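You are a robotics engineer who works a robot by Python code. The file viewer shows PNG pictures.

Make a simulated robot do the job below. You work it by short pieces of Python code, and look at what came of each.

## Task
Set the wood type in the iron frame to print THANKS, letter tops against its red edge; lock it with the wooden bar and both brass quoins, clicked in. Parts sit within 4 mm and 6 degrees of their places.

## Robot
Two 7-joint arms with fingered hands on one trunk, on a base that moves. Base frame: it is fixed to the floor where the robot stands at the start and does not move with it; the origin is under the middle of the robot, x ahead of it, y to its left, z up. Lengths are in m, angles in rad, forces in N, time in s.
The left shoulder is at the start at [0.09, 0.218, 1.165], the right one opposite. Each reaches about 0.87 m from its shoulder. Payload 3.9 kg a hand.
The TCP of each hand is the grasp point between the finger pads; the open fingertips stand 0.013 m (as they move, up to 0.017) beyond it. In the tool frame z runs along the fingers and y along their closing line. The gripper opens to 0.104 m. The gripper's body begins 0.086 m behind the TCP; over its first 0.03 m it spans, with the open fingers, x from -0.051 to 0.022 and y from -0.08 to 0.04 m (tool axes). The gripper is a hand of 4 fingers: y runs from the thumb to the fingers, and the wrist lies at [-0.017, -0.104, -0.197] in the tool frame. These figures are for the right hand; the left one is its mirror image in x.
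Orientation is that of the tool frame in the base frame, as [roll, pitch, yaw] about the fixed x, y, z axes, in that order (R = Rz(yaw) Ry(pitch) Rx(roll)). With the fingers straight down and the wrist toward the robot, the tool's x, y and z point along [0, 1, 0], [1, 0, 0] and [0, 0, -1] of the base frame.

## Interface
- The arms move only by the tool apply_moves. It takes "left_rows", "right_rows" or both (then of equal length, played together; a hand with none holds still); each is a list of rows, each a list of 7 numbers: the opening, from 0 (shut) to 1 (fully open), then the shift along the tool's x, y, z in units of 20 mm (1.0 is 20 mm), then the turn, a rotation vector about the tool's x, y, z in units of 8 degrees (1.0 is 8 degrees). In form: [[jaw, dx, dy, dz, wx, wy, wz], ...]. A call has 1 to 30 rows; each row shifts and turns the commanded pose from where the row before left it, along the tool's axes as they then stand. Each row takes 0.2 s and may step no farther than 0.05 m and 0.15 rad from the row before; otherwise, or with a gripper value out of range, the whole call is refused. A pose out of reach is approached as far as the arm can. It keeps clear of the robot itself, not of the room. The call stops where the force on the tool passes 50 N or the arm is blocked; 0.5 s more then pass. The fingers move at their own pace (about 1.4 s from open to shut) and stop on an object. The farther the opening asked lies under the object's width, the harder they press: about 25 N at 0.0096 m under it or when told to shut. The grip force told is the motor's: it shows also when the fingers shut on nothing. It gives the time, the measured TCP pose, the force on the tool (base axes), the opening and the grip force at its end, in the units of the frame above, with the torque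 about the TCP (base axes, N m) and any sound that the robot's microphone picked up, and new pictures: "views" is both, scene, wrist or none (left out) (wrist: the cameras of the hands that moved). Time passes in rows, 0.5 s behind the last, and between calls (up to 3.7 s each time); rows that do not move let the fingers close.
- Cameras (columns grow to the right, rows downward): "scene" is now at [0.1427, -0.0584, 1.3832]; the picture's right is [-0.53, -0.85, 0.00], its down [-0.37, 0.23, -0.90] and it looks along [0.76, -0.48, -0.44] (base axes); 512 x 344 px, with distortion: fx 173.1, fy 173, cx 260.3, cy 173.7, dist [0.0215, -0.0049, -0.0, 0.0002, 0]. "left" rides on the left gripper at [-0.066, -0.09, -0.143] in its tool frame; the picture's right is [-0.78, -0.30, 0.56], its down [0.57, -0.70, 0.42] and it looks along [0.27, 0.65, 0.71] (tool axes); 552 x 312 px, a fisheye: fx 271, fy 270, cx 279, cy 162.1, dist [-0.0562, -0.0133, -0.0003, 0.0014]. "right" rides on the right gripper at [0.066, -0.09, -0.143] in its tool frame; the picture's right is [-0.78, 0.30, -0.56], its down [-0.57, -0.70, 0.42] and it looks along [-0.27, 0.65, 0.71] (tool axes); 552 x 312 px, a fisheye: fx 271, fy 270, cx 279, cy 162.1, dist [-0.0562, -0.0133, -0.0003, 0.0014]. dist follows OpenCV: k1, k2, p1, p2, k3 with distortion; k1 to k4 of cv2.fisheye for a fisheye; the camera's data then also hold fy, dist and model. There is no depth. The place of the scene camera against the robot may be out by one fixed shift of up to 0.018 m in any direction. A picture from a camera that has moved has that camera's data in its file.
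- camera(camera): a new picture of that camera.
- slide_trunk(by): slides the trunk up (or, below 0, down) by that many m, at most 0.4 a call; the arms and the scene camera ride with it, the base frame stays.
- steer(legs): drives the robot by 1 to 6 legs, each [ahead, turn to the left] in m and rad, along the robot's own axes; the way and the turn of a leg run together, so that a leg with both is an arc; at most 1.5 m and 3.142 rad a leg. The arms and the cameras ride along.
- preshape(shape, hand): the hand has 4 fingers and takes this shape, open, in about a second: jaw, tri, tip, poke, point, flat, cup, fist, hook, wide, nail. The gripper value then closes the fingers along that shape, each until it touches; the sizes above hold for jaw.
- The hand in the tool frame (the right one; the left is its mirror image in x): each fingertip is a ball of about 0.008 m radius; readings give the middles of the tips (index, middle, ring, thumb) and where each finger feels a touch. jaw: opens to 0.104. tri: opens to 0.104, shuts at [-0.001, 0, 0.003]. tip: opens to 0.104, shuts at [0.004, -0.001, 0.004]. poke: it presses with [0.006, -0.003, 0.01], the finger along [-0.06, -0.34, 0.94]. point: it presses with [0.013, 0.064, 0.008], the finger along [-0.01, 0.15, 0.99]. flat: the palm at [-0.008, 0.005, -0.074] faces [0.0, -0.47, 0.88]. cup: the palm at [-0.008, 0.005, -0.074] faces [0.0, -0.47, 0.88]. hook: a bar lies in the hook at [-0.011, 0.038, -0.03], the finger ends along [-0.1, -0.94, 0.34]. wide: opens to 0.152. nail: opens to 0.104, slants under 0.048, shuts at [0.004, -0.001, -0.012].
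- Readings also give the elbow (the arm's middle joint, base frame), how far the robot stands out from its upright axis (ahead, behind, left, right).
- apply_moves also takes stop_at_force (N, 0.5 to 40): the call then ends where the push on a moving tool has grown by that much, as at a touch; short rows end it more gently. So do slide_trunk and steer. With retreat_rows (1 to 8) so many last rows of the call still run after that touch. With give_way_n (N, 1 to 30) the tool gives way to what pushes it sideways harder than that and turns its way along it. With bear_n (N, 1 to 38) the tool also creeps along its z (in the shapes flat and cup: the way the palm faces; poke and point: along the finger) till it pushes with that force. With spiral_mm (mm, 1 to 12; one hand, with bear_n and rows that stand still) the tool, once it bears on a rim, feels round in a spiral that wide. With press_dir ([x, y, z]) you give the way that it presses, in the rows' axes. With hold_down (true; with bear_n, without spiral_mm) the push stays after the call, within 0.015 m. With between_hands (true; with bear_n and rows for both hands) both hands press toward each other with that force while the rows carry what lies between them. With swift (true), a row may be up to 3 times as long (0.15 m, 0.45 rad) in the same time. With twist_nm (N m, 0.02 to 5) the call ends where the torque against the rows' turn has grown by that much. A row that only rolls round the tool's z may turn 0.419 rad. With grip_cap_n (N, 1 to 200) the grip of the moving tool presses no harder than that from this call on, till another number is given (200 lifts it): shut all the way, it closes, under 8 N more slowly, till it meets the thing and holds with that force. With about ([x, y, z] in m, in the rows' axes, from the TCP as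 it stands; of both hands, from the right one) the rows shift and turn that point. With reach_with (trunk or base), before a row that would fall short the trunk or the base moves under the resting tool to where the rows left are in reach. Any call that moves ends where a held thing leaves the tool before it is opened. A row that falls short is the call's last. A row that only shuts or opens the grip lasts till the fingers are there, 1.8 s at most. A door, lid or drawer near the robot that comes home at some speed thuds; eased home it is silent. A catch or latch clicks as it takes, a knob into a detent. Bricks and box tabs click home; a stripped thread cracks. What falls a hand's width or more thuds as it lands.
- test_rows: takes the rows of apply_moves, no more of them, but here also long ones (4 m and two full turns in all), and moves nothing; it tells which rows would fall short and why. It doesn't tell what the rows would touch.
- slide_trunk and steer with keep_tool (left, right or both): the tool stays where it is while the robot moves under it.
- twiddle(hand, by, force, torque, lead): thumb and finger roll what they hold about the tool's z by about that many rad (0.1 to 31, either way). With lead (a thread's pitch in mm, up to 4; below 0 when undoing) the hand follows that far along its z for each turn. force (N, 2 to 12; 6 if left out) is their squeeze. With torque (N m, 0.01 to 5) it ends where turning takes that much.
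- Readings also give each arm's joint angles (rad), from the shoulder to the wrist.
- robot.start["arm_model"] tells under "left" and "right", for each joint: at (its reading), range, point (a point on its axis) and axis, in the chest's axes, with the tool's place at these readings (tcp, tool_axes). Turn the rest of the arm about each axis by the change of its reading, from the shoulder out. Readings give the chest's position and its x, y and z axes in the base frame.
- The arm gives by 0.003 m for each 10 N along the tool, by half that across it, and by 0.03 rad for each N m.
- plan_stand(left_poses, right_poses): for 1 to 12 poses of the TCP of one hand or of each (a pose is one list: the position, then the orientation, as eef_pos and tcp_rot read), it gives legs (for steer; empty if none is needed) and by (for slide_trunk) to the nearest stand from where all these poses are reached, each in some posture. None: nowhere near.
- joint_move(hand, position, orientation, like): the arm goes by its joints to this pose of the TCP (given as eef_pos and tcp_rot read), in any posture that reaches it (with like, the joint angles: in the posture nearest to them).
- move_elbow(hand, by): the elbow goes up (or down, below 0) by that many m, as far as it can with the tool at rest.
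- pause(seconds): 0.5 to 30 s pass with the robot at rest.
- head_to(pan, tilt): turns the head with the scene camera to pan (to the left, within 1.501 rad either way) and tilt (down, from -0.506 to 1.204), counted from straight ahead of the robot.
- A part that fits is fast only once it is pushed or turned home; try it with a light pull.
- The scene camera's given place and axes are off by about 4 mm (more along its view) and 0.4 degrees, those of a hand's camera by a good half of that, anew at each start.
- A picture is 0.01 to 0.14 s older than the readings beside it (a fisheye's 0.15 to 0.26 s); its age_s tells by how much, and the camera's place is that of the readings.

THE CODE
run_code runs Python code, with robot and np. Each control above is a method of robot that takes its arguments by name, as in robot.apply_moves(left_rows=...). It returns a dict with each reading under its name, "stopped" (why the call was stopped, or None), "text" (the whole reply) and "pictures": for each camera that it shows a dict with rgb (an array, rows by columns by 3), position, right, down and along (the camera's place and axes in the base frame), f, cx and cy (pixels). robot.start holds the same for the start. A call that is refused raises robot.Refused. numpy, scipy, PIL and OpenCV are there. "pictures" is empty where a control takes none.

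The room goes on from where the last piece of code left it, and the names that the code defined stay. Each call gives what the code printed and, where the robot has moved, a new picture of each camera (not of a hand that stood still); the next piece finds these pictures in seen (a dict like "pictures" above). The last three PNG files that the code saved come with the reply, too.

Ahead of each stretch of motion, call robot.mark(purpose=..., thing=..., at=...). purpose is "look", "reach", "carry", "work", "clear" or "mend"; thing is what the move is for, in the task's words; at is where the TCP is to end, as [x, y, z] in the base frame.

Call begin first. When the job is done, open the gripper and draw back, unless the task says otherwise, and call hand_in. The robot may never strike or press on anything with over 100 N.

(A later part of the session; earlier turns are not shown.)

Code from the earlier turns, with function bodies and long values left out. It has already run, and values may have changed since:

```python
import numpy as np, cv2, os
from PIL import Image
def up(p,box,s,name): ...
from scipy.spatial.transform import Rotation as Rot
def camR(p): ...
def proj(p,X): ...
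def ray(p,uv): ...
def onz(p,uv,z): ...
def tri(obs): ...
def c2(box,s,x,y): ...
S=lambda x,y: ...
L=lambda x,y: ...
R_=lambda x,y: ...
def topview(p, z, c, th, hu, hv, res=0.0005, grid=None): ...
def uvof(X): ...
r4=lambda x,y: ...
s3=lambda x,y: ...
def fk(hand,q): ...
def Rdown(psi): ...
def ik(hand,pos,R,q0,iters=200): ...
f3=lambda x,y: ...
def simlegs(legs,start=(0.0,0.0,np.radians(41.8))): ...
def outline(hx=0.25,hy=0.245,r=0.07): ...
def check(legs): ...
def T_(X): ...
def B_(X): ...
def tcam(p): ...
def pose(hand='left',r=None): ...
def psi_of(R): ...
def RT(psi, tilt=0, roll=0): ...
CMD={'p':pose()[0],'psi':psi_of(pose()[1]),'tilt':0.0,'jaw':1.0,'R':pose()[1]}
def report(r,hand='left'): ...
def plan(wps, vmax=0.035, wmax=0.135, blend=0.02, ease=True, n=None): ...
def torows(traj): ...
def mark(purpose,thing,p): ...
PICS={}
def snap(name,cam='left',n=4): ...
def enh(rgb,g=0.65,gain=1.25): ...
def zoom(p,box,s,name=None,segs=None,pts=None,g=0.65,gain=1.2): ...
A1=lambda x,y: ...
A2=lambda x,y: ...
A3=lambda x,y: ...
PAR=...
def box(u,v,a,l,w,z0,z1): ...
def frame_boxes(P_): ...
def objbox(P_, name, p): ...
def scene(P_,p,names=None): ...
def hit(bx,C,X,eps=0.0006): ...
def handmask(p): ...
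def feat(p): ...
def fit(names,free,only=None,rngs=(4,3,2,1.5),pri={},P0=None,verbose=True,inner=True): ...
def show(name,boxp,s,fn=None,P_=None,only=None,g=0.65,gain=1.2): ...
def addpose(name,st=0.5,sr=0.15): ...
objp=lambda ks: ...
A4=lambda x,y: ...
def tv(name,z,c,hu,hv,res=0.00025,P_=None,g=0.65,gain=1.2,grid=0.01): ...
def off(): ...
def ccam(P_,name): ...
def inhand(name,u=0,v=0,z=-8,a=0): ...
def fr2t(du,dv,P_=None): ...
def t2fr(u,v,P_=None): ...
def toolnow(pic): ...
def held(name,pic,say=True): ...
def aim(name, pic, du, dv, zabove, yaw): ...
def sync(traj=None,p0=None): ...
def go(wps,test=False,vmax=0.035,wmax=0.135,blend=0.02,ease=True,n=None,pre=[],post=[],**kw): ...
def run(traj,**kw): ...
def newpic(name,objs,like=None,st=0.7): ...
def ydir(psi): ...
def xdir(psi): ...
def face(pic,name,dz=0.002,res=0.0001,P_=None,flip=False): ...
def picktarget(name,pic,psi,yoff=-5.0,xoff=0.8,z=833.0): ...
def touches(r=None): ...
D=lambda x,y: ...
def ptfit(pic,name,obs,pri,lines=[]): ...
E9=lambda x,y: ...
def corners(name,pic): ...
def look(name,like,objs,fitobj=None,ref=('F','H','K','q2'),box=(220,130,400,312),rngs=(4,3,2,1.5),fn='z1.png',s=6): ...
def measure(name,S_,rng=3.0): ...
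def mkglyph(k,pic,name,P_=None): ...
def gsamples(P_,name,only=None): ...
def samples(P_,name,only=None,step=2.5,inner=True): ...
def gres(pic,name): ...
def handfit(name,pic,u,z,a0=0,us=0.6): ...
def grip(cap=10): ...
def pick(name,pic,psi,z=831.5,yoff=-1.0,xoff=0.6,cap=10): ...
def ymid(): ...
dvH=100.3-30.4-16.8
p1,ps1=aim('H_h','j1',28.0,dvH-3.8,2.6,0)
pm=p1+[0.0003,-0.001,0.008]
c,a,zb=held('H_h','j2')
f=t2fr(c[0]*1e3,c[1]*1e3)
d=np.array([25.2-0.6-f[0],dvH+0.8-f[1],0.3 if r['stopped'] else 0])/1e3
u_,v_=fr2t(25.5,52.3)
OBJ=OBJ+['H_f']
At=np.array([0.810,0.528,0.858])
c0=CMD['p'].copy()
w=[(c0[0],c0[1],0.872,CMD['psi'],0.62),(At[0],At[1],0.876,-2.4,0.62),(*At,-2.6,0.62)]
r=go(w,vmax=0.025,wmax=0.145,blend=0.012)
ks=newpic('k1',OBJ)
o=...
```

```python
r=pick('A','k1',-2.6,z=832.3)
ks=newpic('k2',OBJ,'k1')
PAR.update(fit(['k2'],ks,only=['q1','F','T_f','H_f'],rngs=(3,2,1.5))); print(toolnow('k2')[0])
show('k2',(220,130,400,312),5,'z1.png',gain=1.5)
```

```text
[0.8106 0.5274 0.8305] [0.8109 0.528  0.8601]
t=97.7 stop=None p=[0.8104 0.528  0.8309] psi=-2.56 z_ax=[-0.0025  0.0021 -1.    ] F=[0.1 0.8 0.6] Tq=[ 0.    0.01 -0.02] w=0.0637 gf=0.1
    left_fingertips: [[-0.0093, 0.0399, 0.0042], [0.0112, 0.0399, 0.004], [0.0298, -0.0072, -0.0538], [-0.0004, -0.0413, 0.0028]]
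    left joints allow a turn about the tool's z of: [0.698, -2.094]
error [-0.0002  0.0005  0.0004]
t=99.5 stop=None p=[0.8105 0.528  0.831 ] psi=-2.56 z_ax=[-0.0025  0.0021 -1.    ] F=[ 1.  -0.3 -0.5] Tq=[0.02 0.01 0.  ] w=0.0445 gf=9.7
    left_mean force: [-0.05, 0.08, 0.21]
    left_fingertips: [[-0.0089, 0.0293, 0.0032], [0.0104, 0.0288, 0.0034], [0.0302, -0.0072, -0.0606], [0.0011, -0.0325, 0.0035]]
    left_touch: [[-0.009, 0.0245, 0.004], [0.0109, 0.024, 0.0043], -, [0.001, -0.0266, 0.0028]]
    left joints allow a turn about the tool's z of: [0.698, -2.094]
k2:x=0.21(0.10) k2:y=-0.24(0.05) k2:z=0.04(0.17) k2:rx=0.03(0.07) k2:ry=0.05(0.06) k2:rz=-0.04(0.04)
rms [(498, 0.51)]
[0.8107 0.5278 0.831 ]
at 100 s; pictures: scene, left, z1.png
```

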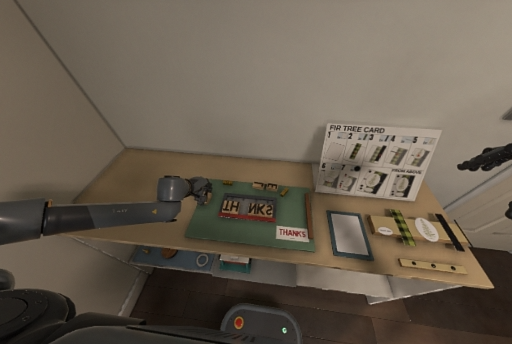

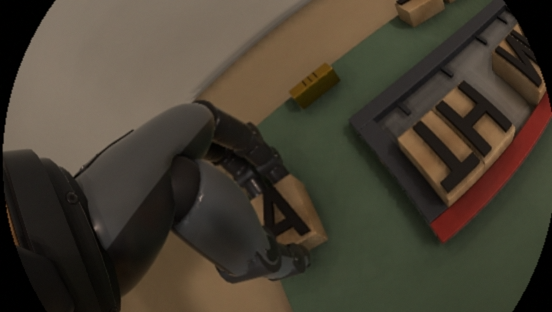

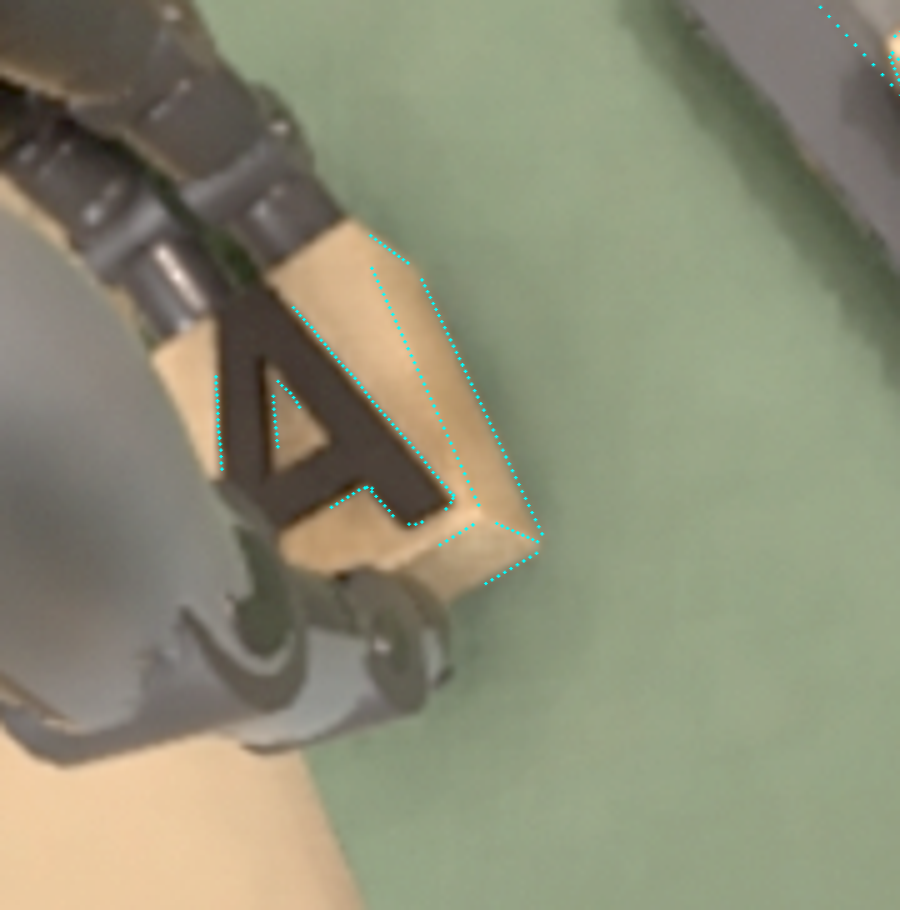

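```python
c0=CMD['p']; mark('carry','wood type A',(0.773,0.356,0.839))
w=[(c0[0],c0[1],0.876,CMD['psi'],0),(0.793,0.44,0.888,-95,0),(0.7765,0.355,0.884,-174,0),(0.7765,0.355,0.864,-179.7,0)]
t=go(w,test=True,vmax=0.02,wmax=0.145,blend=0.014)
if 'every row' in t['text']:
    r=go(w,vmax=0.02,wmax=0.145,blend=0.014)
    OBJ=[o for o in OBJ if o!='A']
    inhand('A_h',-1.5,1.0,-7.2,0.)
    ks=newpic('m1',OBJ+['A_h'],'b1')
    PAR.update(fit(['m1'],ks,only=['F','T_f','H_f','S_f','K_f','N_f'],rngs=(4,3,2,1.5)))
    handfit('A_h','m1',ymid()-0.3,-7.2,0)
    show('m1',(130,110,460,312),5,'z1.png',gain=1.4)
```

```text
26 rows; every row is in reach
left fingertips at the last pose, as now bent (base frame): [[0.8, -0.229, 0.861], [0.787, -0.244, 0.861], [0.801, -0.282, 0.926], [0.839, -0.277, 0.862]]
t=105.2 stop=None p=[0.7772 0.3565 0.8653] psi=-179.61 z_ax=[ 0.0036  0.002  -1.    ] F=[ 0.5 -0.2 -1.4] Tq=[ 0.03 -0.02  0.02] w=0.0439 gf=9.6
    left_fingertips: [[-0.0089, 0.0293, 0.0032], [0.0104, 0.0288, 0.0034], [0.0295, -0.0045, -0.0638], [-0.0004, -0.0315, 0.003]]
    left_touch: [[-0.0096, 0.0238, 0.0045], [0.0118, 0.0241, 0.0043], -, [0.0, -0.026, 0.0029]]
    left joints allow a turn about the tool's z of: [1.222, -1.745]
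m1:x=1.00(0.10) m1:y=-1.56(0.04) m1:z=-0.19(0.13) m1:rx=0.13(0.06) m1:ry=0.16(0.11) m1:rz=0.11(0.04)
rms [(395, 0.55)]
A_hu=-1.32(0.23) A_hv=-1.96(0.14) A_hz=-7.43(0.32) A_ha=-0.62(0.22) A_hr=0.14(0.32) A_hp=-1.80(0.53)
rms [(120, 0.5)]
held A_h: frame du=29.8 dv=17.6 bottom above floor=29.1 yaw=179.6
(-1, 1, -1) [54.  -1.4] 28.3
(1, 1, -1) [ 4.7 -1. ] 29.8
(-1, -1, -1) [54.3 36.2] 28.4
(1, -1, -1) [ 5.  36.5] 29.9
at 105 s; pictures: scene, left, z1.png
```

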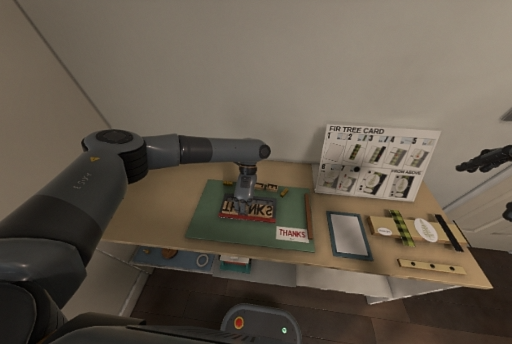

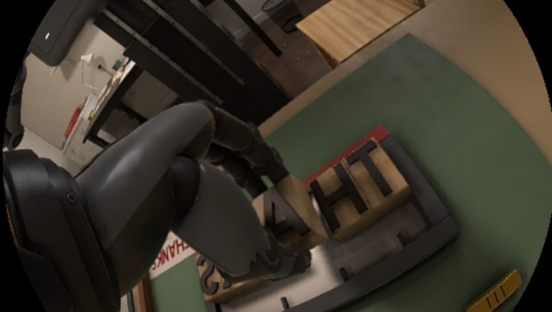

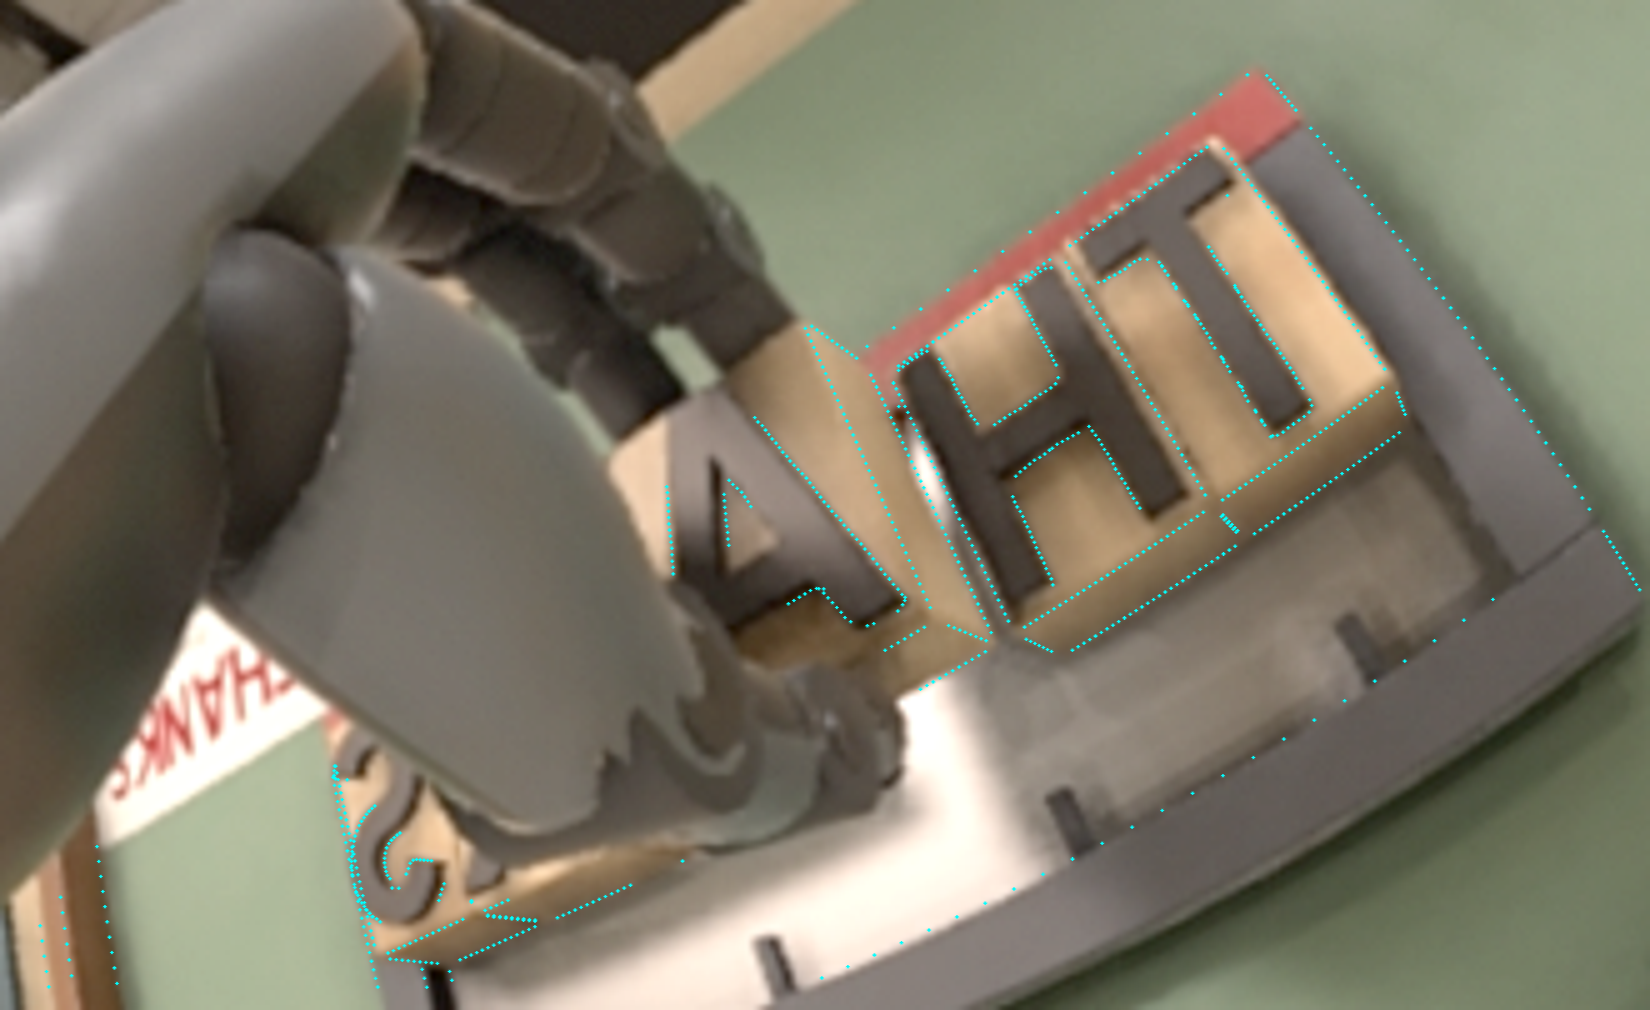

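```python
print({k:round(PAR[k],2) for k in PAR if k.startswith('A')})
q=ccam(PAR,'k2'); c,R,h=objbox(PAR,'A',q); tp,tR=q['tool']; print(tp,(c-tp)@tR*1e3)
PICS['k2']['objs']=[o for o in PICS['k2']['objs'] if o!='A']+['A_h']
Qk=fit(['k2'],['A_h'+k for k in 'uvzarp'],only=['A_h'],rngs=(3,2,1.5),pri={'A_hu':(-1.4,0.6),'A_hz':(-7.2,1),'A_hr':(0,1),'A_hp':(0,1)})
Q2=dict(PAR); Q2.update(A_hu=-1.7,A_hv=1.0,A_hz=-7.15,A_ha=0,A_hr=0,A_hp=0)
b=(245,160,345,265)
Image.fromarray(np.vstack([np.hstack([show('k2',b,7,P_=Qk,gain=1.5,only=['A_h']),show('m1',b,7,gain=1.5,only=['A_h'])]),np.hstack([show('k2',b,7,P_=Q2,gain=1.5,only=['A_h']),show('m1',b,7,P_=Q2,gain=1.5,only=['A_h'])])])).save('z1.png')
```

```text
{'Au': np.float64(808.96), 'Av': np.float64(528.85), 'Aa': np.float64(-2.56), 'Aw': np.float64(37.55), 'A_hu': np.float64(-1.32), 'A_hv': np.float64(-1.96), 'A_hz': np.float64(-7.43), 'A_ha': np.float64(-0.62), 'A_hr': np.float64(0.14), 'A_hp': np.float64(-1.8)}
[0.8107 0.5278 0.831 ] [ 0.9754 -1.7196  7.1922]
A_hu=-0.83(0.21) A_hv=1.51(0.13) A_hz=-7.79(0.33) A_ha=-0.50(0.23) A_hr=0.09(0.31) A_hp=-1.45(0.42)
rms [(132, 0.52)]
at 105 s; pictures: z1.png
```

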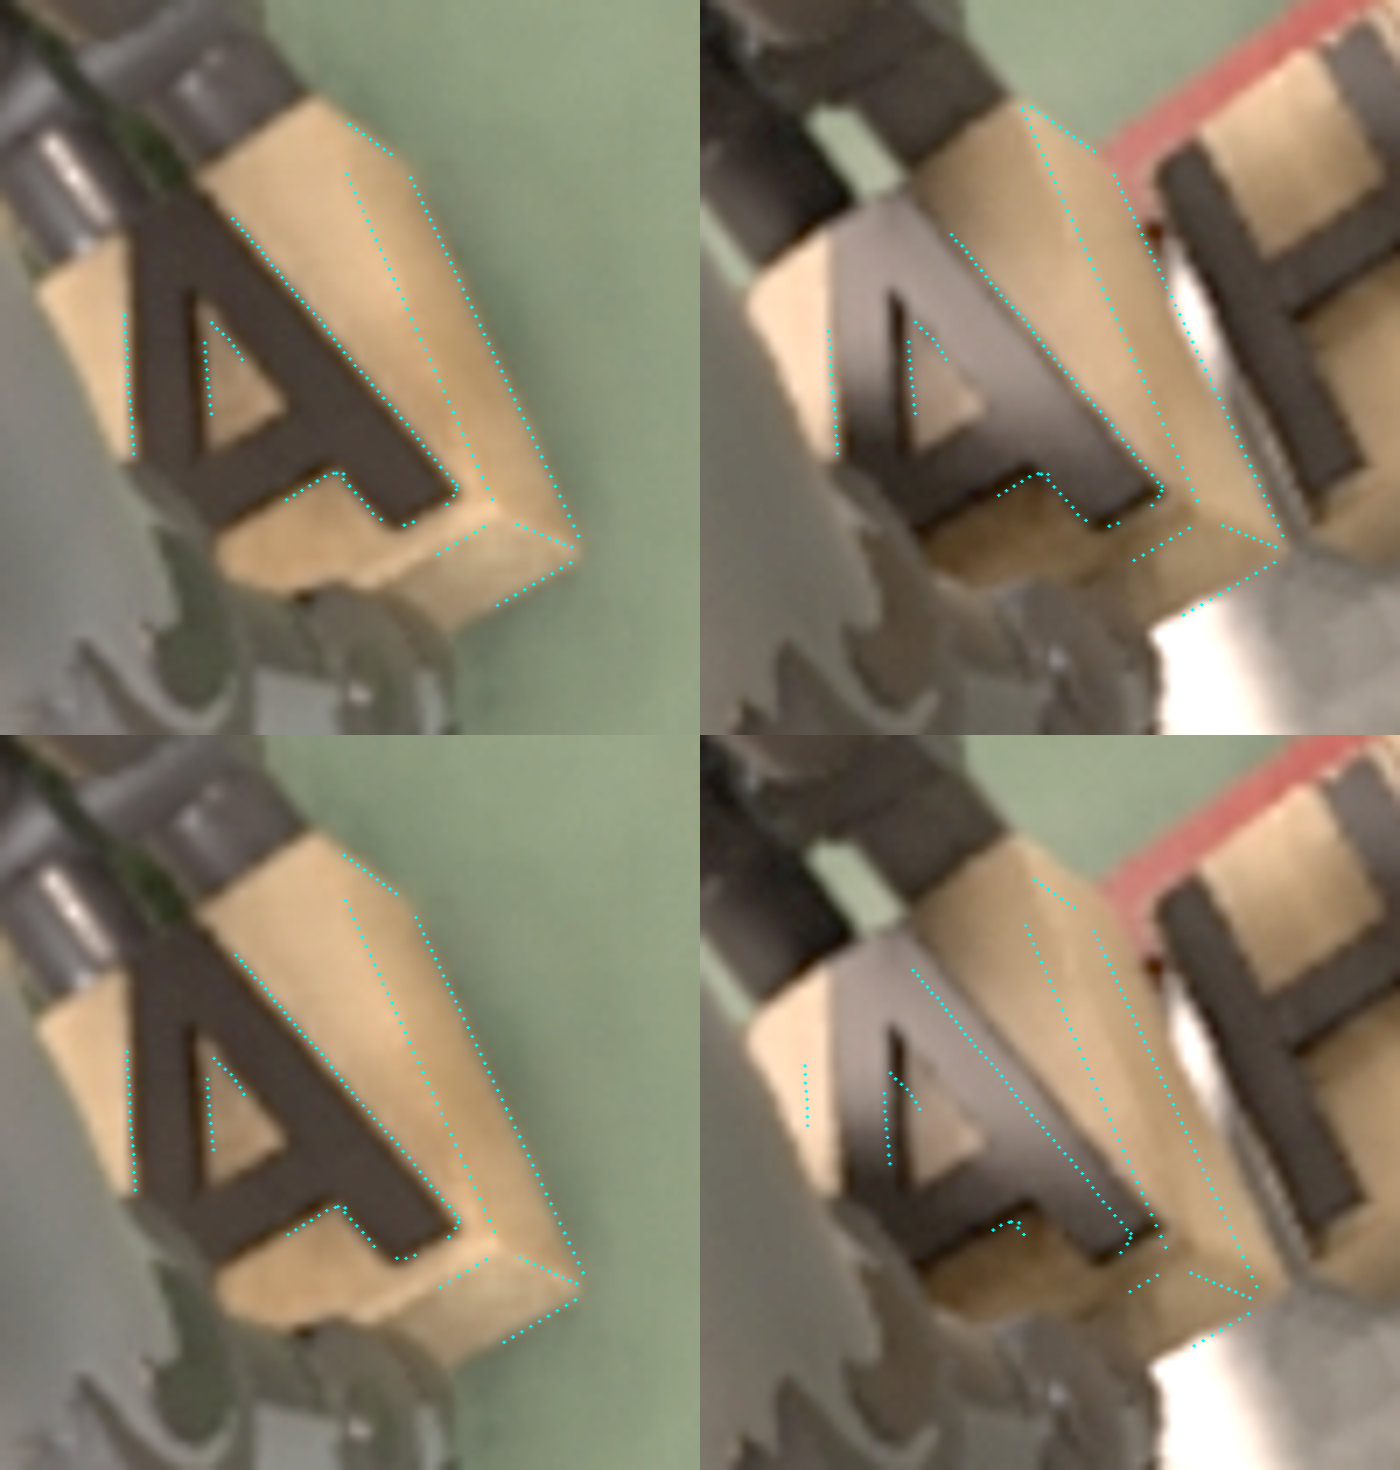

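```python
for n,p in PICS.items():
    if p.get('mount','left')=='left' and 'tool' in p and n+':x' in PAR:
        tp,tR=p['tool']; rel=(p['position']-tp)@tR*1e3; q=ccam(PAR,n)
        Rr=tR.T@camR(p); R0=PICS['a2']['tool'][1].T@camR(PICS['a2'])
        camt=q['position']-q['tool'][1]@np.array([-0.066,-0.09,-0.143])
        print(n,(rel-[-66,-90,-143]).round(1),np.degrees(Rot.from_matrix(Rr@R0.T).as_rotvec()).round(2),'corr',np.round([PAR[n+':'+k] for k in 'xyz'],1),'cam-tcp minus reading',((camt-tp)*1e3).round(1),round(psi_of(tR)))
```

```text
l0 [ 1.9 -1.6  0. ] [0.08 0.22 0.01] corr [ 0.8 -1.4  0.1] cam-tcp minus reading [-0.8 -0.7  1.1] 0
a1 [ 1.3 -0.3 -1.5] [ 0.14  0.1  -0.14] corr [ 0.4  0.5 -1.5] cam-tcp minus reading [0.2 0.6 1.1] 0
a2 [ 0.4 -1.1  0.6] [0. 0. 0.] corr [-0.2  0.4  0.4] cam-tcp minus reading [-1.2 -0.5  0.9] 0
st_left [ 0.2  1.8 -1.7] [ 0.1   0.23 -0.07] corr [0. 0. 0.] cam-tcp minus reading [2.1 0.5 2.7] 42
a3 [ 0.2 -0.6 -0.1] [0.23 0.02 0.03] corr [-0.3  0.7  0.8] cam-tcp minus reading [-0.8 -0.3  2. ] 0
a4 [ 0.6 -0.2 -1.5] [0.03 0.17 0.02] corr [-0.2 -0.1 -0.7] cam-tcp minus reading [-0.3 -0.7  1.9] 0
b1 [-0.6 -0.8 -1.2] [ 0.06  0.08 -0.05] corr [ 0.1 -0.5  0.2] cam-tcp minus reading [0.8 1.4 2.5] -180
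b2 [-1.5  0.4 -1.2] [0.15 0.11 0.1 ] corr [ 0.5 -0.9  0.6] cam-tcp minus reading [0.1 1.9 2.8] 178
b3 [-1.3 -1.6 -0.8] [0.17 0.1  0.1 ] corr [ 0.3 -1.  -0.8] cam-tcp minus reading [1.9 1.4 1. ] 178
b4 [-0.5  0.8 -0.1] [0.21 0.07 0.04] corr [ 1.6 -1.1  0.1] cam-tcp minus reading [0.8 0.7 1.3] 178
c1 [-1.  -0.3  0.4] [0.18 0.21 0.01] corr [0.3 0.2 0.4] cam-tcp minus reading [-2.   0.2  1. ] -82
c2 [ 0.5 -2.7 -0.3] [0.16 0.11 0.04] corr [ 0.6 -0.1  1. ] cam-tcp minus reading [-0.4  2.4  2.3] -82
d1 [ 0.2  1.3 -3.4] [0.28 0.07 0.03] corr [-1.4 -1.1 -0.9] cam-tcp minus reading [ 0.  -2.2  3.6] 0
d2 [ 1.4 -0.4 -0.4] [ 0.12  0.23 -0.05] corr [-1.2 -0.5 -0.6] cam-tcp minus reading [-1.5 -0.3  0.9] 2
d3 [0.6 0.8 0.5] [ 0.18  0.26 -0.1 ] corr [-1.4 -0.3 -0.6] cam-tcp minus reading [-0.5 -0.9  0. ] 1
d4 [ 1.9  1.9 -0.7] [ 0.12  0.01 -0.02] corr [-2.   0.4 -0.9] cam-tcp minus reading [-0.1  1.   0.8] 1
d5 [ 1.1  0.3 -1. ] [ 0.06  0.19 -0.03] corr [-1.5  1.3 -0.9] cam-tcp minus reading [-1.1  1.1  1.2] 1
e1 [-0.7 -0.6 -1.2] [0.17 0.13 0.02] corr [ 0.1 -1.4  0.4] cam-tcp minus reading [-1.6 -0.4  2.7] -107
e2 [-2.1 -1.6 -0.4] [ 0.17  0.02 -0.12] corr [ 0.1 -1.4  0.4] cam-tcp minus reading [-2.6  1.1  1.9] -108
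f1 [0.6 0.1 0.2] [ 0.08  0.15 -0.06] corr [-0.8  0.1  0.8] cam-tcp minus reading [-0.6 -0.5  1.7] 0
f2 [ 0.3 -0.7  0.3] [0.07 0.03 0.08] corr [-1.4  1.6  0.3] cam-tcp minus reading [-2.   0.6  1. ] -1
f3 [ 0.9 -1.1 -0.3] [ 0.13  0.13 -0.03] corr [-0.7 -0.6  0.3] cam-tcp minus reading [-1.8 -1.   1.7] -1
g1 [ 0.3  0.  -1.1] [0.07 0.21 0.07] corr [-1.6  1.1  0.3] cam-tcp minus reading [-1.1  0.2  2.5] 25
g2 [ 0.2  0.6 -1.4] [ 0.11  0.01 -0.06] corr [-1.6  1.1  0.3] cam-tcp minus reading [-0.6  0.4  2.8] 25
h1 [ 0.3 -0.1 -1.6] [0.11 0.15 0.11] corr [-1.4 -0.6  1.2] cam-tcp minus reading [-1.5 -1.6  3.9] 0
h2 [ 1.2 -1.7 -0.3] [-0.08  0.    0.02] corr [-0.7  0.   0.1] cam-tcp minus reading [-2.3 -0.   1.4] 0
h3 [ 0.2  0.9 -1.2] [ 0.14  0.04 -0.13] corr [-1.6  0.1 -1. ] cam-tcp minus reading [-0.6 -0.9  1.2] 0
i1 [ 0.8 -0.4 -0.6] [ 0.12  0.16 -0.12] corr [-0.3  0.9 -0.9] cam-tcp minus reading [-0.6  0.4  0.7] 10
i2 [ 0.8  0.  -0.1] [-0.04  0.08 -0.06] corr [-0.3  0.9 -0.9] cam-tcp minus reading [-0.1  0.5  0.2] 10
j1 [ 0.4 -2.1  0.1] [ 0.07  0.08 -0.13] corr [ 0.  -0.2  2. ] cam-tcp minus reading [-2.  -1.1  3. ] 0
j2 [ 0.5 -0.8  1. ] [-0.05  0.14 -0.05] corr [-1.1  0.1  2.4] cam-tcp minus reading [-1.8 -0.7  2.5] 0
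j3 [ 1.8 -1.9 -0.1] [ 0.06  0.19 -0.04] corr [ 1.1 -1.   0.5] cam-tcp minus reading [-0.8 -0.5  1.6] 0
j4 [ 0.5 -1.5 -1.9] [-0.    0.02 -0.07] corr [-0.9  0.7 -0.2] cam-tcp minus reading [-2.3 -0.1  2.8] 0
k1 [ 1.1 -0.3  0.4] [ 0.2   0.14 -0.01] corr [-0.6  0.8  1.8] cam-tcp minus reading [-0.9  0.6  2.4] -3
k2 [ 1.7 -1.2 -0.6] [0.04 0.08 0.14] corr [ 0.2 -0.2  0. ] cam-tcp minus reading [-0.9  0.3  1.7] -3
m1 [-1.8 -1.  -1. ] [0.19 0.19 0.01] corr [ 1.  -1.6 -0.2] cam-tcp minus reading [1.9 1.5 1.9] -180
at 105 s; pictures: none, as the robot has not moved
```

```python
_cc2=ccam
def ccam(P_,name):
    q=_cc2(P_,name)
    if 'tool' in q and PICS[name].get('mount','left')=='left':
        R=camR(q)@RCT.T; q['tool']=(q['position']-R@PCT,R)
    return q
# fixed camera-to-tool transform: mean over the pictures
rels=[];rots=[]
for n,p in PICS.items():
    if p.get('mount','left')=='left' and 'tool' in p and n+':x' in PAR and n!='st_left':
        q=_cc2(PAR,n); tp,tR=q['tool']; rels.append((q['position']-tp)@tR); rots.append(tR.T@camR(q))
PCT=np.mean(rels,0); RCT=Rot.from_matrix(np.array(rots)).mean().as_matrix(); print(PCT)
def toolnow(pic):
    tp,tR=pose(); q=ccam(PAR,pic); p=PICS[pic]
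    return tp+(q['tool'][0]-p['tool'][0]), q['tool'][1]@p['tool'][1].T@tR
PAR.update(A_hv=0.)
handfit('A_h','m1',-1.3,-7.3,0)
c,a,zb=held('A_h','m1'); f=t2fr(c[0]*1e3,c[1]*1e3)
d=np.array([27.6-f[0],15.7-f[1],PAR['zb']+22.5-zb])/1e3; print(d)
r=go([(*(CMD['p']+d),CMD['psi']+(180.3-a+180)%360-180,0)],n=3,ease=False,stop_at_force=2.5)
ks=newpic('m2',OBJ+['A_h'],'m1')
PAR.update(fit(['m2'],ks,only=['F','T_f','H_f','S_f','K_f','N_f'],rngs=(4,3,2,1.5)))
held('A_h','m2'); corners('A_h','m2')
show('m2',(130,110,460,312),5,'z1.png',gain=1.4)
```

```text
[-0.0669 -0.0904 -0.1446]
A_hu=-0.78(0.23) A_hv=-0.04(0.14) A_hz=-7.68(0.32) A_ha=-0.53(0.22) A_hr=0.02(0.31) A_hp=-1.68(0.52)
rms [(121, 0.51)]
held A_h: frame du=29.9 dv=17.6 bottom above floor=29.3 yaw=179.6
(-1, 1, -1) [54.2 -1.3] 28.5
(1, 1, -1) [ 4.9 -1. ] 29.9
(-1, -1, -1) [54.4 36.3] 28.6
(1, -1, -1) [ 5.2 36.6] 30.0
held A_h: frame du=29.9 dv=17.6 bottom above floor=29.3 yaw=179.6
[-0.0023 -0.0019 -0.0068]
t=106.3 stop=None p=[0.7742 0.3547 0.8582] psi=-179.09 z_ax=[ 0.0016  0.002  -1.    ] F=[-0.6  0.3  0.3] Tq=[0.01 0.03 0.  ] w=0.0439 gf=10.1
    left_fingertips: [[-0.0089, 0.0293, 0.0032], [0.0104, 0.0288, 0.0034], [0.0295, -0.0045, -0.0638], [-0.0004, -0.0315, 0.003]]
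    left_touch: [[-0.0088, 0.0245, 0.0047], [0.011, 0.0238, 0.0036], -, [-0.0007, -0.0263, 0.0029]]
    left joints allow a turn about the tool's z of: [1.222, -1.745]
m2:x=1.69(0.09) m2:y=-0.91(0.03) m2:z=0.19(0.12) m2:rx=0.05(0.06) m2:ry=0.08(0.11) m2:rz=-0.31(0.04)
rms [(440, 0.57)]
held A_h: frame du=26.9 dv=16.0 bottom above floor=22.2 yaw=-180.3
(-1, 1, -1) [51.2 -2.9] 21.5
(1, 1, -1) [ 1.9 -2.6] 22.9
(-1, -1, -1) [51.4 34.7] 21.6
(1, -1, -1) [ 2.1 34.9] 22.9
at 106 s; pictures: scene, left, z1.png
```

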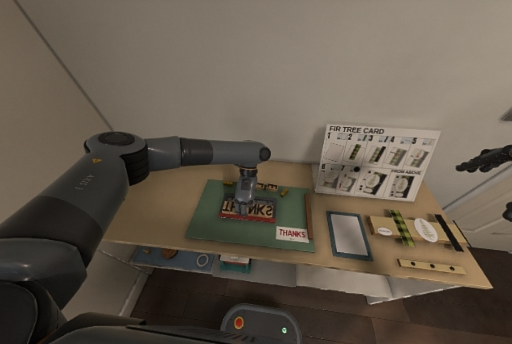

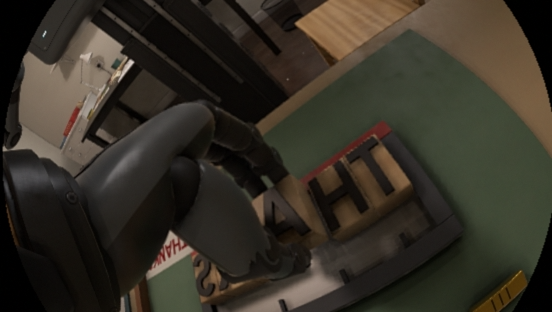

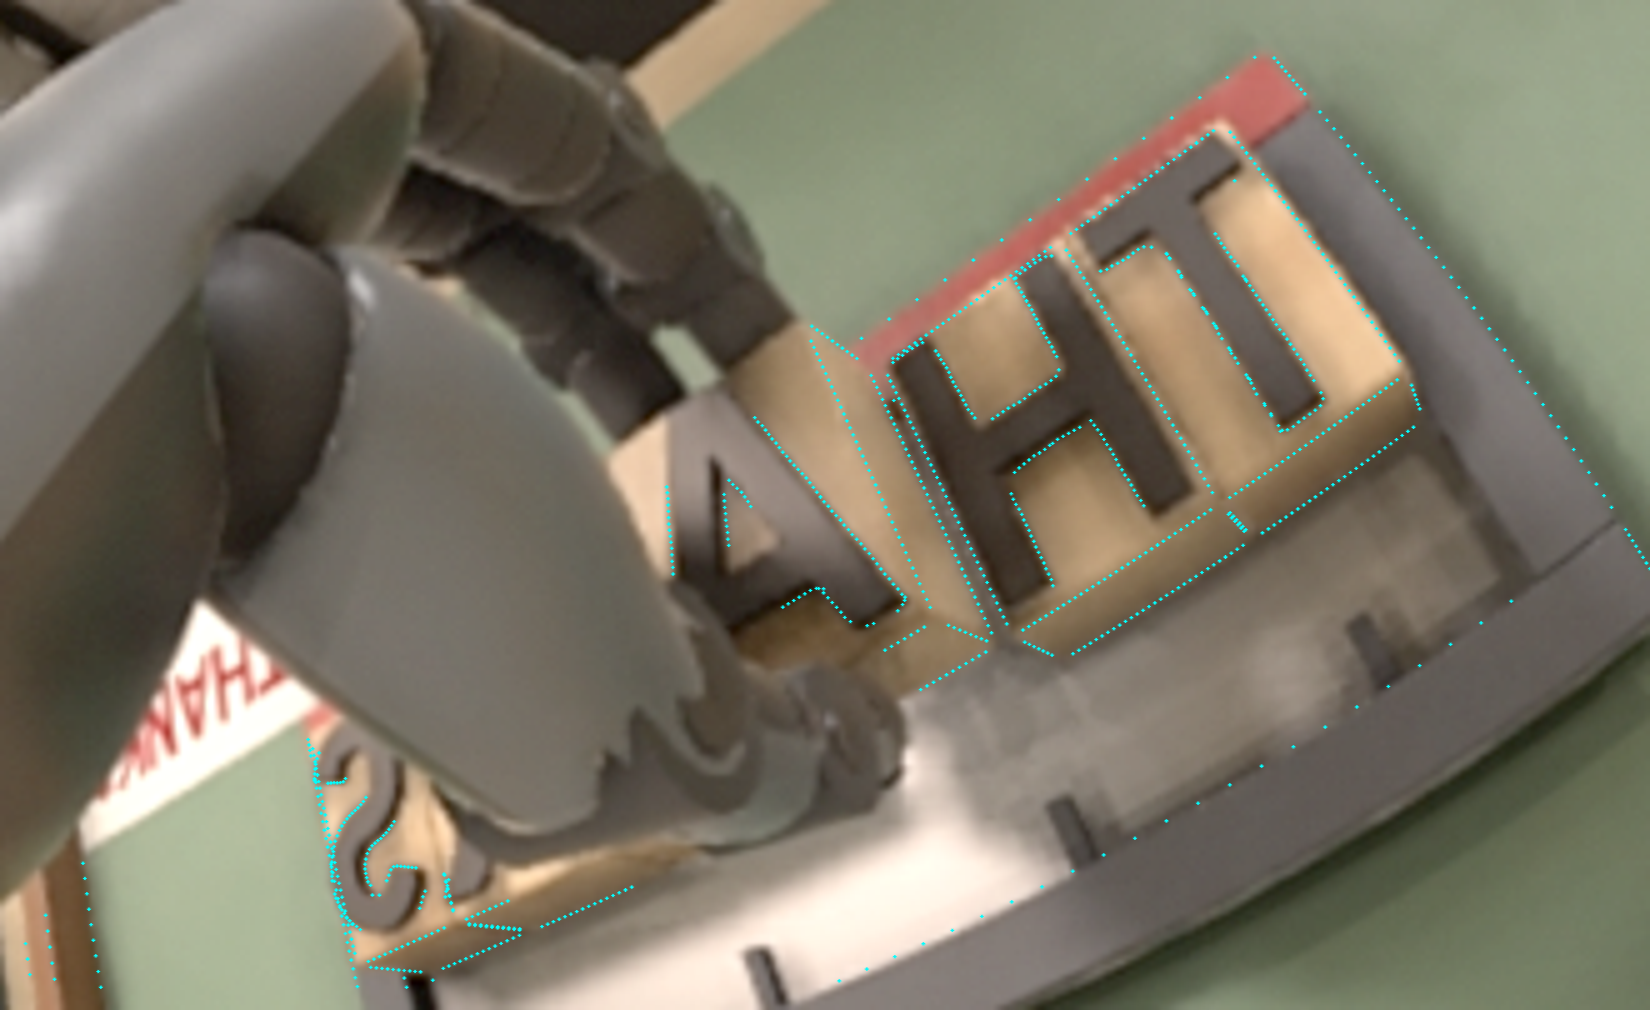

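```python
r=go([(*(CMD['p']+[0.0010,-0.0002,-0.0185]),CMD['psi']+0.2,0)],n=7,stop_at_force=2.5)
ks=newpic('m3',OBJ+['A_h'],'m1')
PAR.update(fit(['m3'],ks,only=['F','T_f','S_f'],rngs=(4,3,2,1.5)))
held('A_h','m3'); corners('A_h','m3')
show('m3',(130,110,460,312),5,'z1.png',gain=1.4)
```

```text
t=108.1 stop=None p=[0.7752 0.3542 0.8392] psi=-179.09 z_ax=[ 0.0016  0.002  -1.    ] F=[-0.4  0.6 -0.2] Tq=[ 0.01 -0.01  0.02] w=0.0439 gf=10.0
    left_fingertips: [[-0.0089, 0.0293, 0.0032], [0.0104, 0.0288, 0.0034], [0.0295, -0.0045, -0.0638], [-0.0004, -0.0315, 0.003]]
    left_touch: [[-0.0099, 0.0241, 0.0042], [0.011, 0.0239, 0.0041], -, [0.0, -0.0261, 0.0031]]
    left joints allow a turn about the tool's z of: [1.222, -1.745]
m3:x=2.07(0.09) m3:y=-1.65(0.03) m3:z=1.57(0.12) m3:rx=0.15(0.07) m3:ry=0.09(0.11) m3:rz=0.06(0.05)
rms [(332, 0.58)]
held A_h: frame du=27.6 dv=15.4 bottom above floor=4.2 yaw=-179.9
(-1, 1, -1) [52.  -3.3] 3.5
(1, 1, -1) [ 2.8 -3.3] 4.8
(-1, -1, -1) [52.  34.3] 3.6
(1, -1, -1) [ 2.7 34.2] 4.9
at 108 s; pictures: scene, left, z1.png
```

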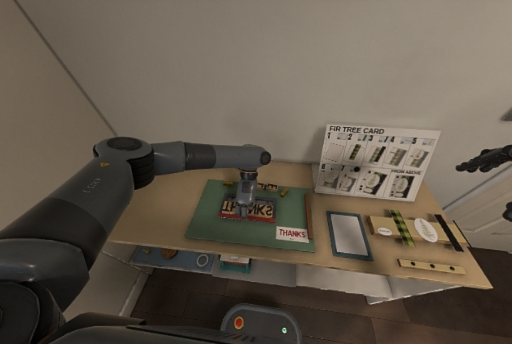

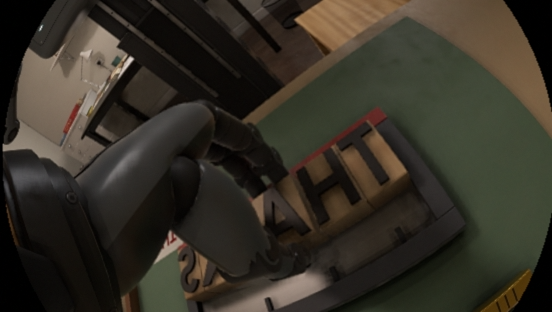

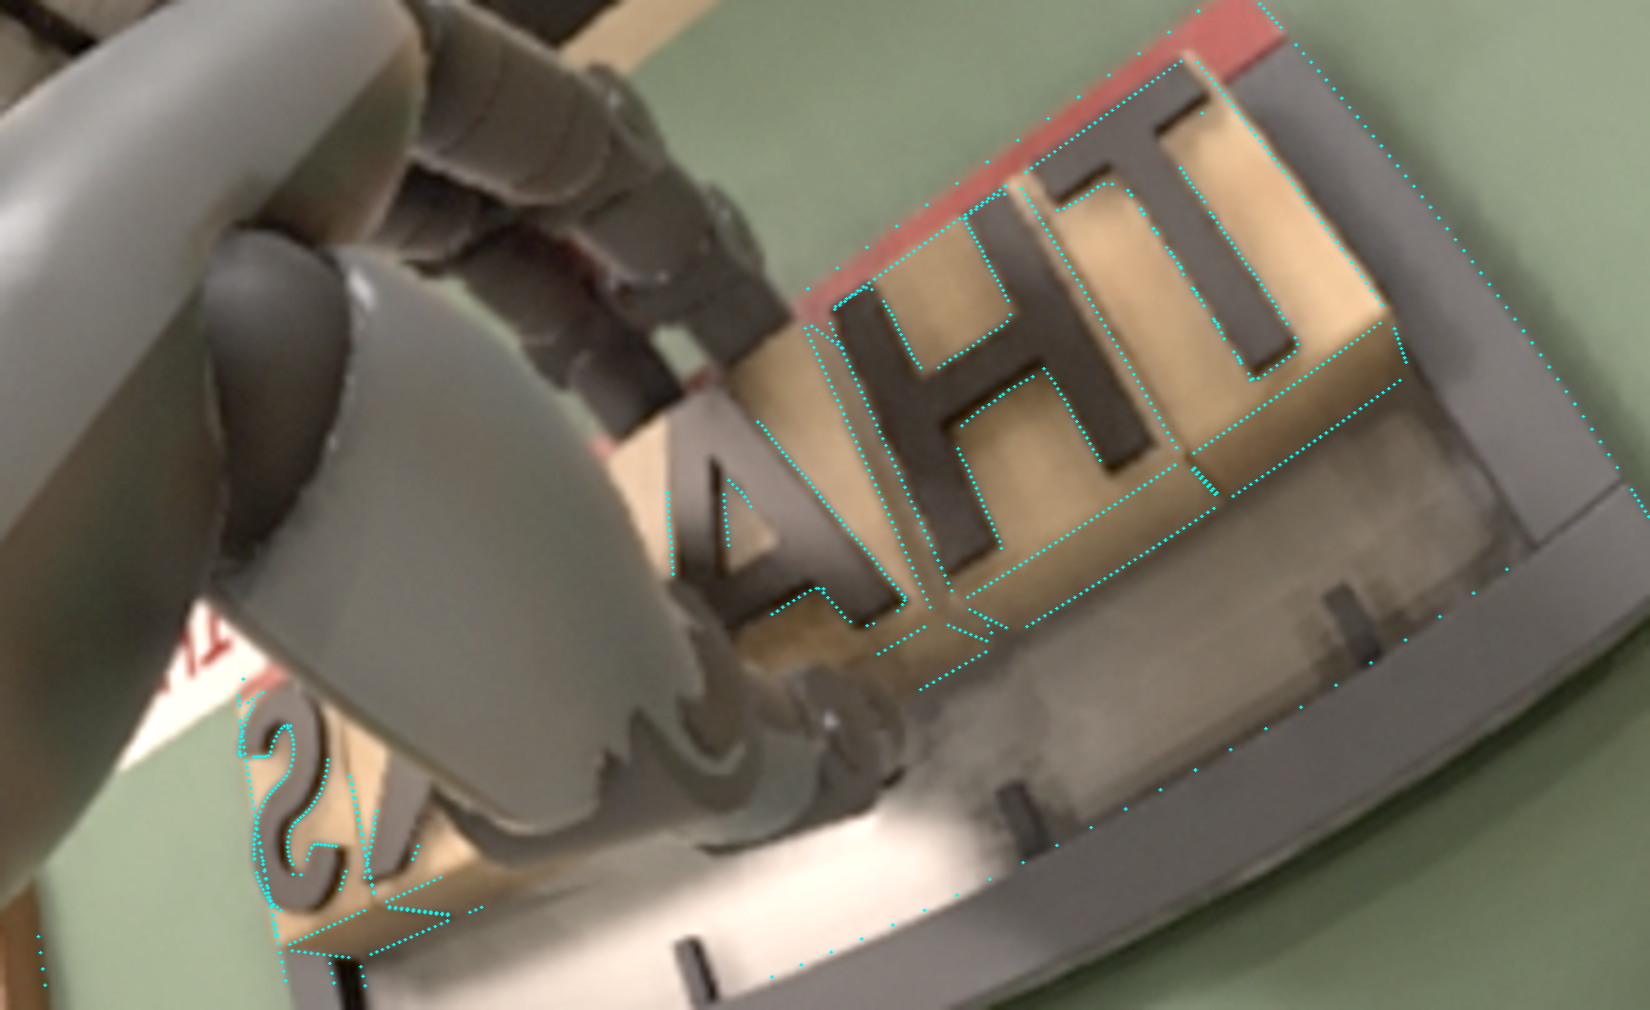

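```python
r=go([(*(CMD['p']+[-0.0030,0.0002,-0.0003]),CMD['psi'],0)],n=3,ease=False,stop_at_force=3); held('A_h','m3')
if T_(r['left_contact_force'])[0]<0.9 and not r['stopped']:
    r=go([(*(CMD['p']+[-0.0009,0,0]),CMD['psi'],0)],n=1,ease=False,stop_at_force=3); held('A_h','m3')
c0=CMD['p'].copy(); mark('clear','wood type A',c0+[0,0,0.03])
r=run([[*(c0+[0.0004,0,0.0004]),CMD['psi'],0.60,0]])
u_,v_=fr2t(25.5,15.6); PAR.update(A_fu=u_,A_fv=v_,A_fa=180.3); OBJ=OBJ+['A_f']
look('m4','m3',OBJ,['A_f','H_f'],ref=('F','T_f','S_f'),rngs=(3,2,1.5),box=(130,110,460,312),s=5)
```

```text
t=109.0 stop=None p=[0.7736 0.3552 0.8384] psi=-179.09 z_ax=[ 0.0016  0.002  -1.    ] F=[1.5 0.7 0. ] Tq=[-0.   -0.01  0.  ] w=0.0439 gf=9.7
    left_fingertips: [[-0.0089, 0.0293, 0.0032], [0.0104, 0.0288, 0.0034], [0.0295, -0.0045, -0.0638], [-0.0004, -0.0315, 0.003]]
    left_touch: [[-0.0089, 0.0241, 0.0034], [0.0107, 0.0239, 0.0035], -, [-0.0001, -0.0253, 0.0027]]
    left joints allow a turn about the tool's z of: [1.222, -1.745]
held A_h: frame du=26.1 dv=16.4 bottom above floor=3.4 yaw=-179.9
t=110.5 stop=None p=[0.7728 0.3547 0.8408] psi=-179.09 z_ax=[ 0.0016  0.002  -1.    ] F=[ 1.   0.2 -0.3] Tq=[ 0.01 -0.    0.  ] w=0.0618 gf=0.1
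    left_fingertips: [[-0.0099, 0.0396, 0.0035], [0.0108, 0.039, 0.0049], [0.03, -0.0073, -0.0538], [-0.0005, -0.0402, 0.0027]]
    left joints allow a turn about the tool's z of: [1.222, -1.745]
m4:x=1.37(0.09) m4:y=-1.61(0.03) m4:z=0.30(0.12) m4:rx=0.22(0.06) m4:ry=0.11(0.11) m4:rz=0.04(0.05)
rms [(332, 0.59)]
A_fu=775.03(0.10) A_fv=354.44(0.04) A_fa=180.00(0.20) H_fu=775.16(0.07) H_fv=392.22(0.05) H_fa=0.51(0.16)
rms [(230, 0.52)]
A_f [25.34 15.07] 179.7
H_f [25.68 52.85] 0.2
at 111 s; pictures: scene, left, z1.png
```

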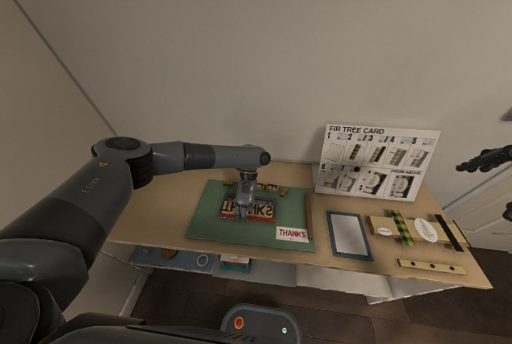

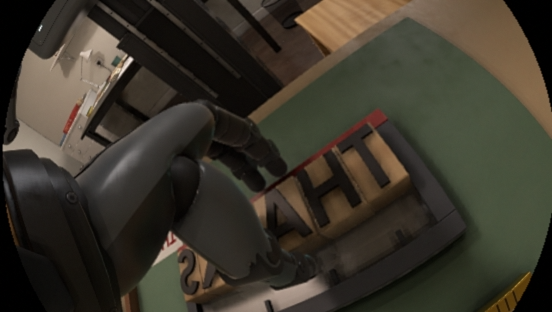

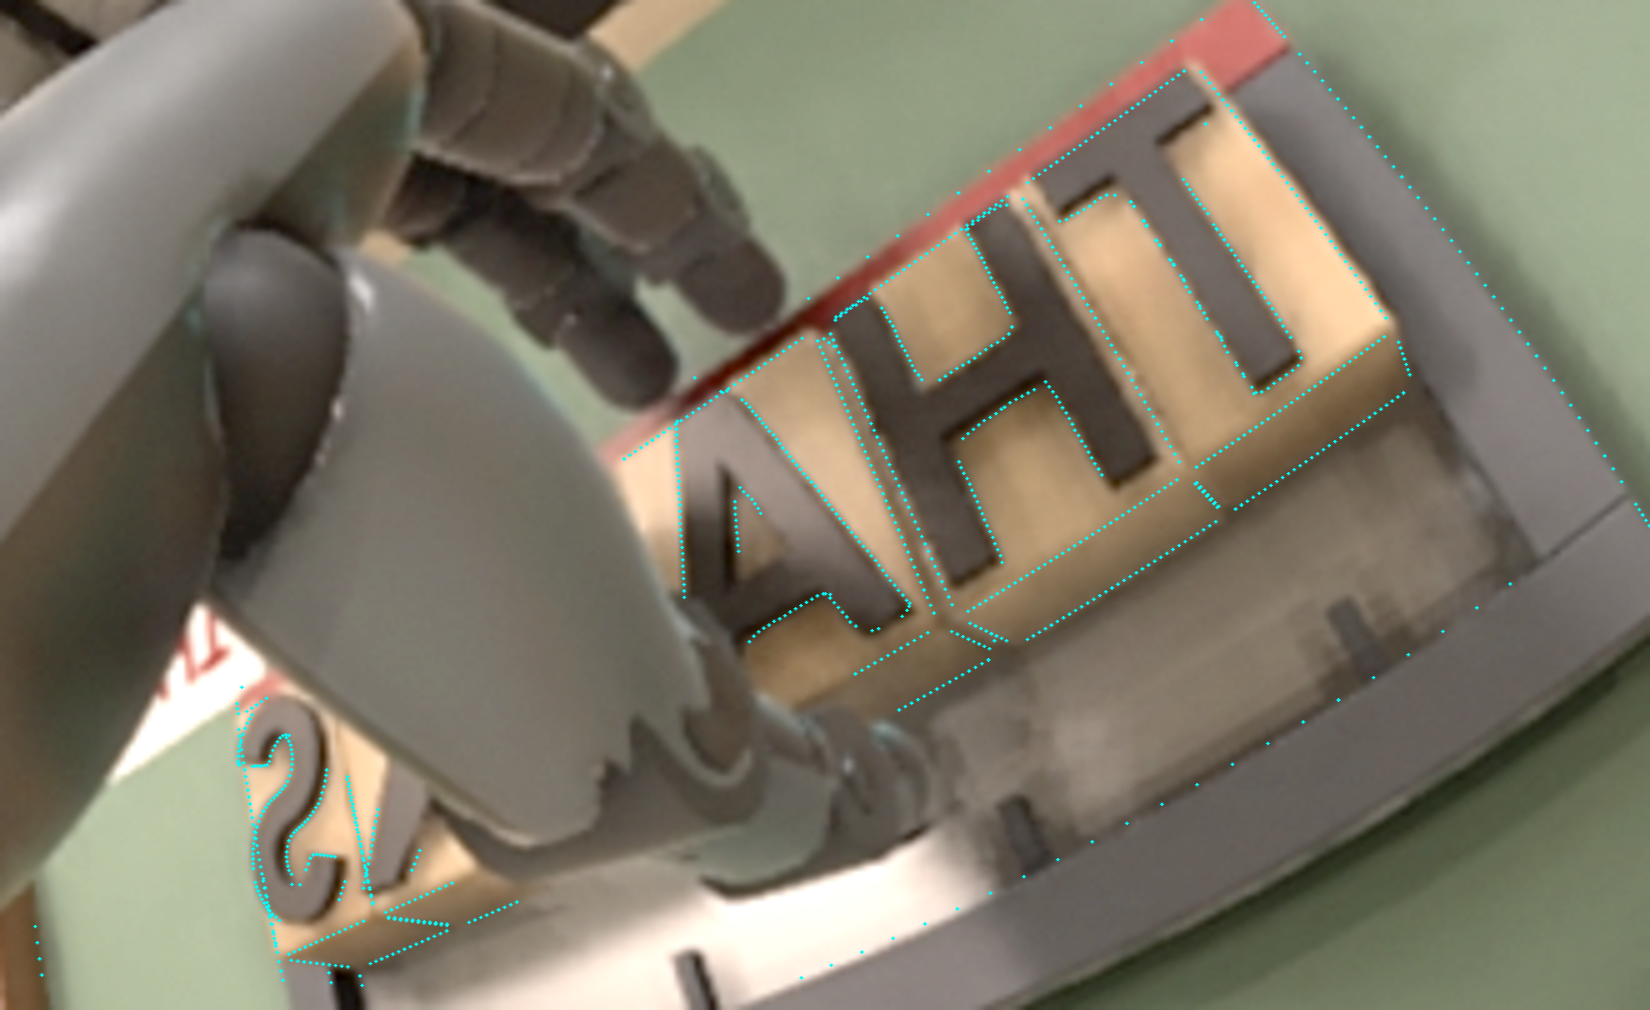

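```python
for z in (0.8230,):
    ims=[tv(n,z,(0.820,0.339),0.022,0.11,res=0.00015,gain=1.5) for n in ('m4','k1','j4','a1')]
    Image.fromarray(np.vstack(ims)).save('z1.png')
M4=lambda x,y:(ccam(PAR,'m4'),c2((130,110),5,x,y)); K1=lambda x,y:(ccam(PAR,'k1'),c2((220,0),4,x,y)); J4=lambda x,y:(ccam(PAR,'j4'),c2((190,90),5,x,y))
for o in ([M4(1340,602),K1(779,533)],[M4(1010,798),K1(934,394),J4(568,340)],[M4(686,952),K1(1067,262),J4(846,136)]):
    X,e=tri(o); print(t2fr(X[0]*1e3,X[1]*1e3),X[2]*1e3-PAR['zb'],e)
print([PAR[k] for k in ('Bu','Bv','Ba','Bl','Bw','Bh')])
Qb=fit(['i1','g1','d2','c1','c2'],['Bu','Bv','Ba','Bl','Bw','Bh'],only=['B'],rngs=(2,1.5))
```

```text
[70.2783 77.0915] 3.3169103391737735 [array([ 0.2, -0.1]), array([ 0.2, -0.1])]
[70.5358 27.8207] 2.33238038897764 [array([0.4, 0.5]), array([ 0.6, -0.3]), array([-0.4,  0.5])]
[ 70.387  -27.3862] 2.5687301151149313 [array([-0.4,  0.2]), array([-0. ,  0.2]), array([-0.1,  0.1])]
[np.float64(787.775175035395), np.float64(95.76549613585192), np.float64(1.1597131444917863), np.float64(195.00552884909763), np.float64(15.017477390218414), np.float64(15.04206962741464)]
Bu=788.14(0.07) Bv=95.67(0.06) Ba=1.14(0.05) Bl=196.01(0.15) Bw=15.26(0.10) Bh=14.87(0.10)
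rms [(93, 0.58), (51, 0.35), (133, 0.31), (90, 0.36), (87, 0.3)]
at 111 s; pictures: z1.png
```

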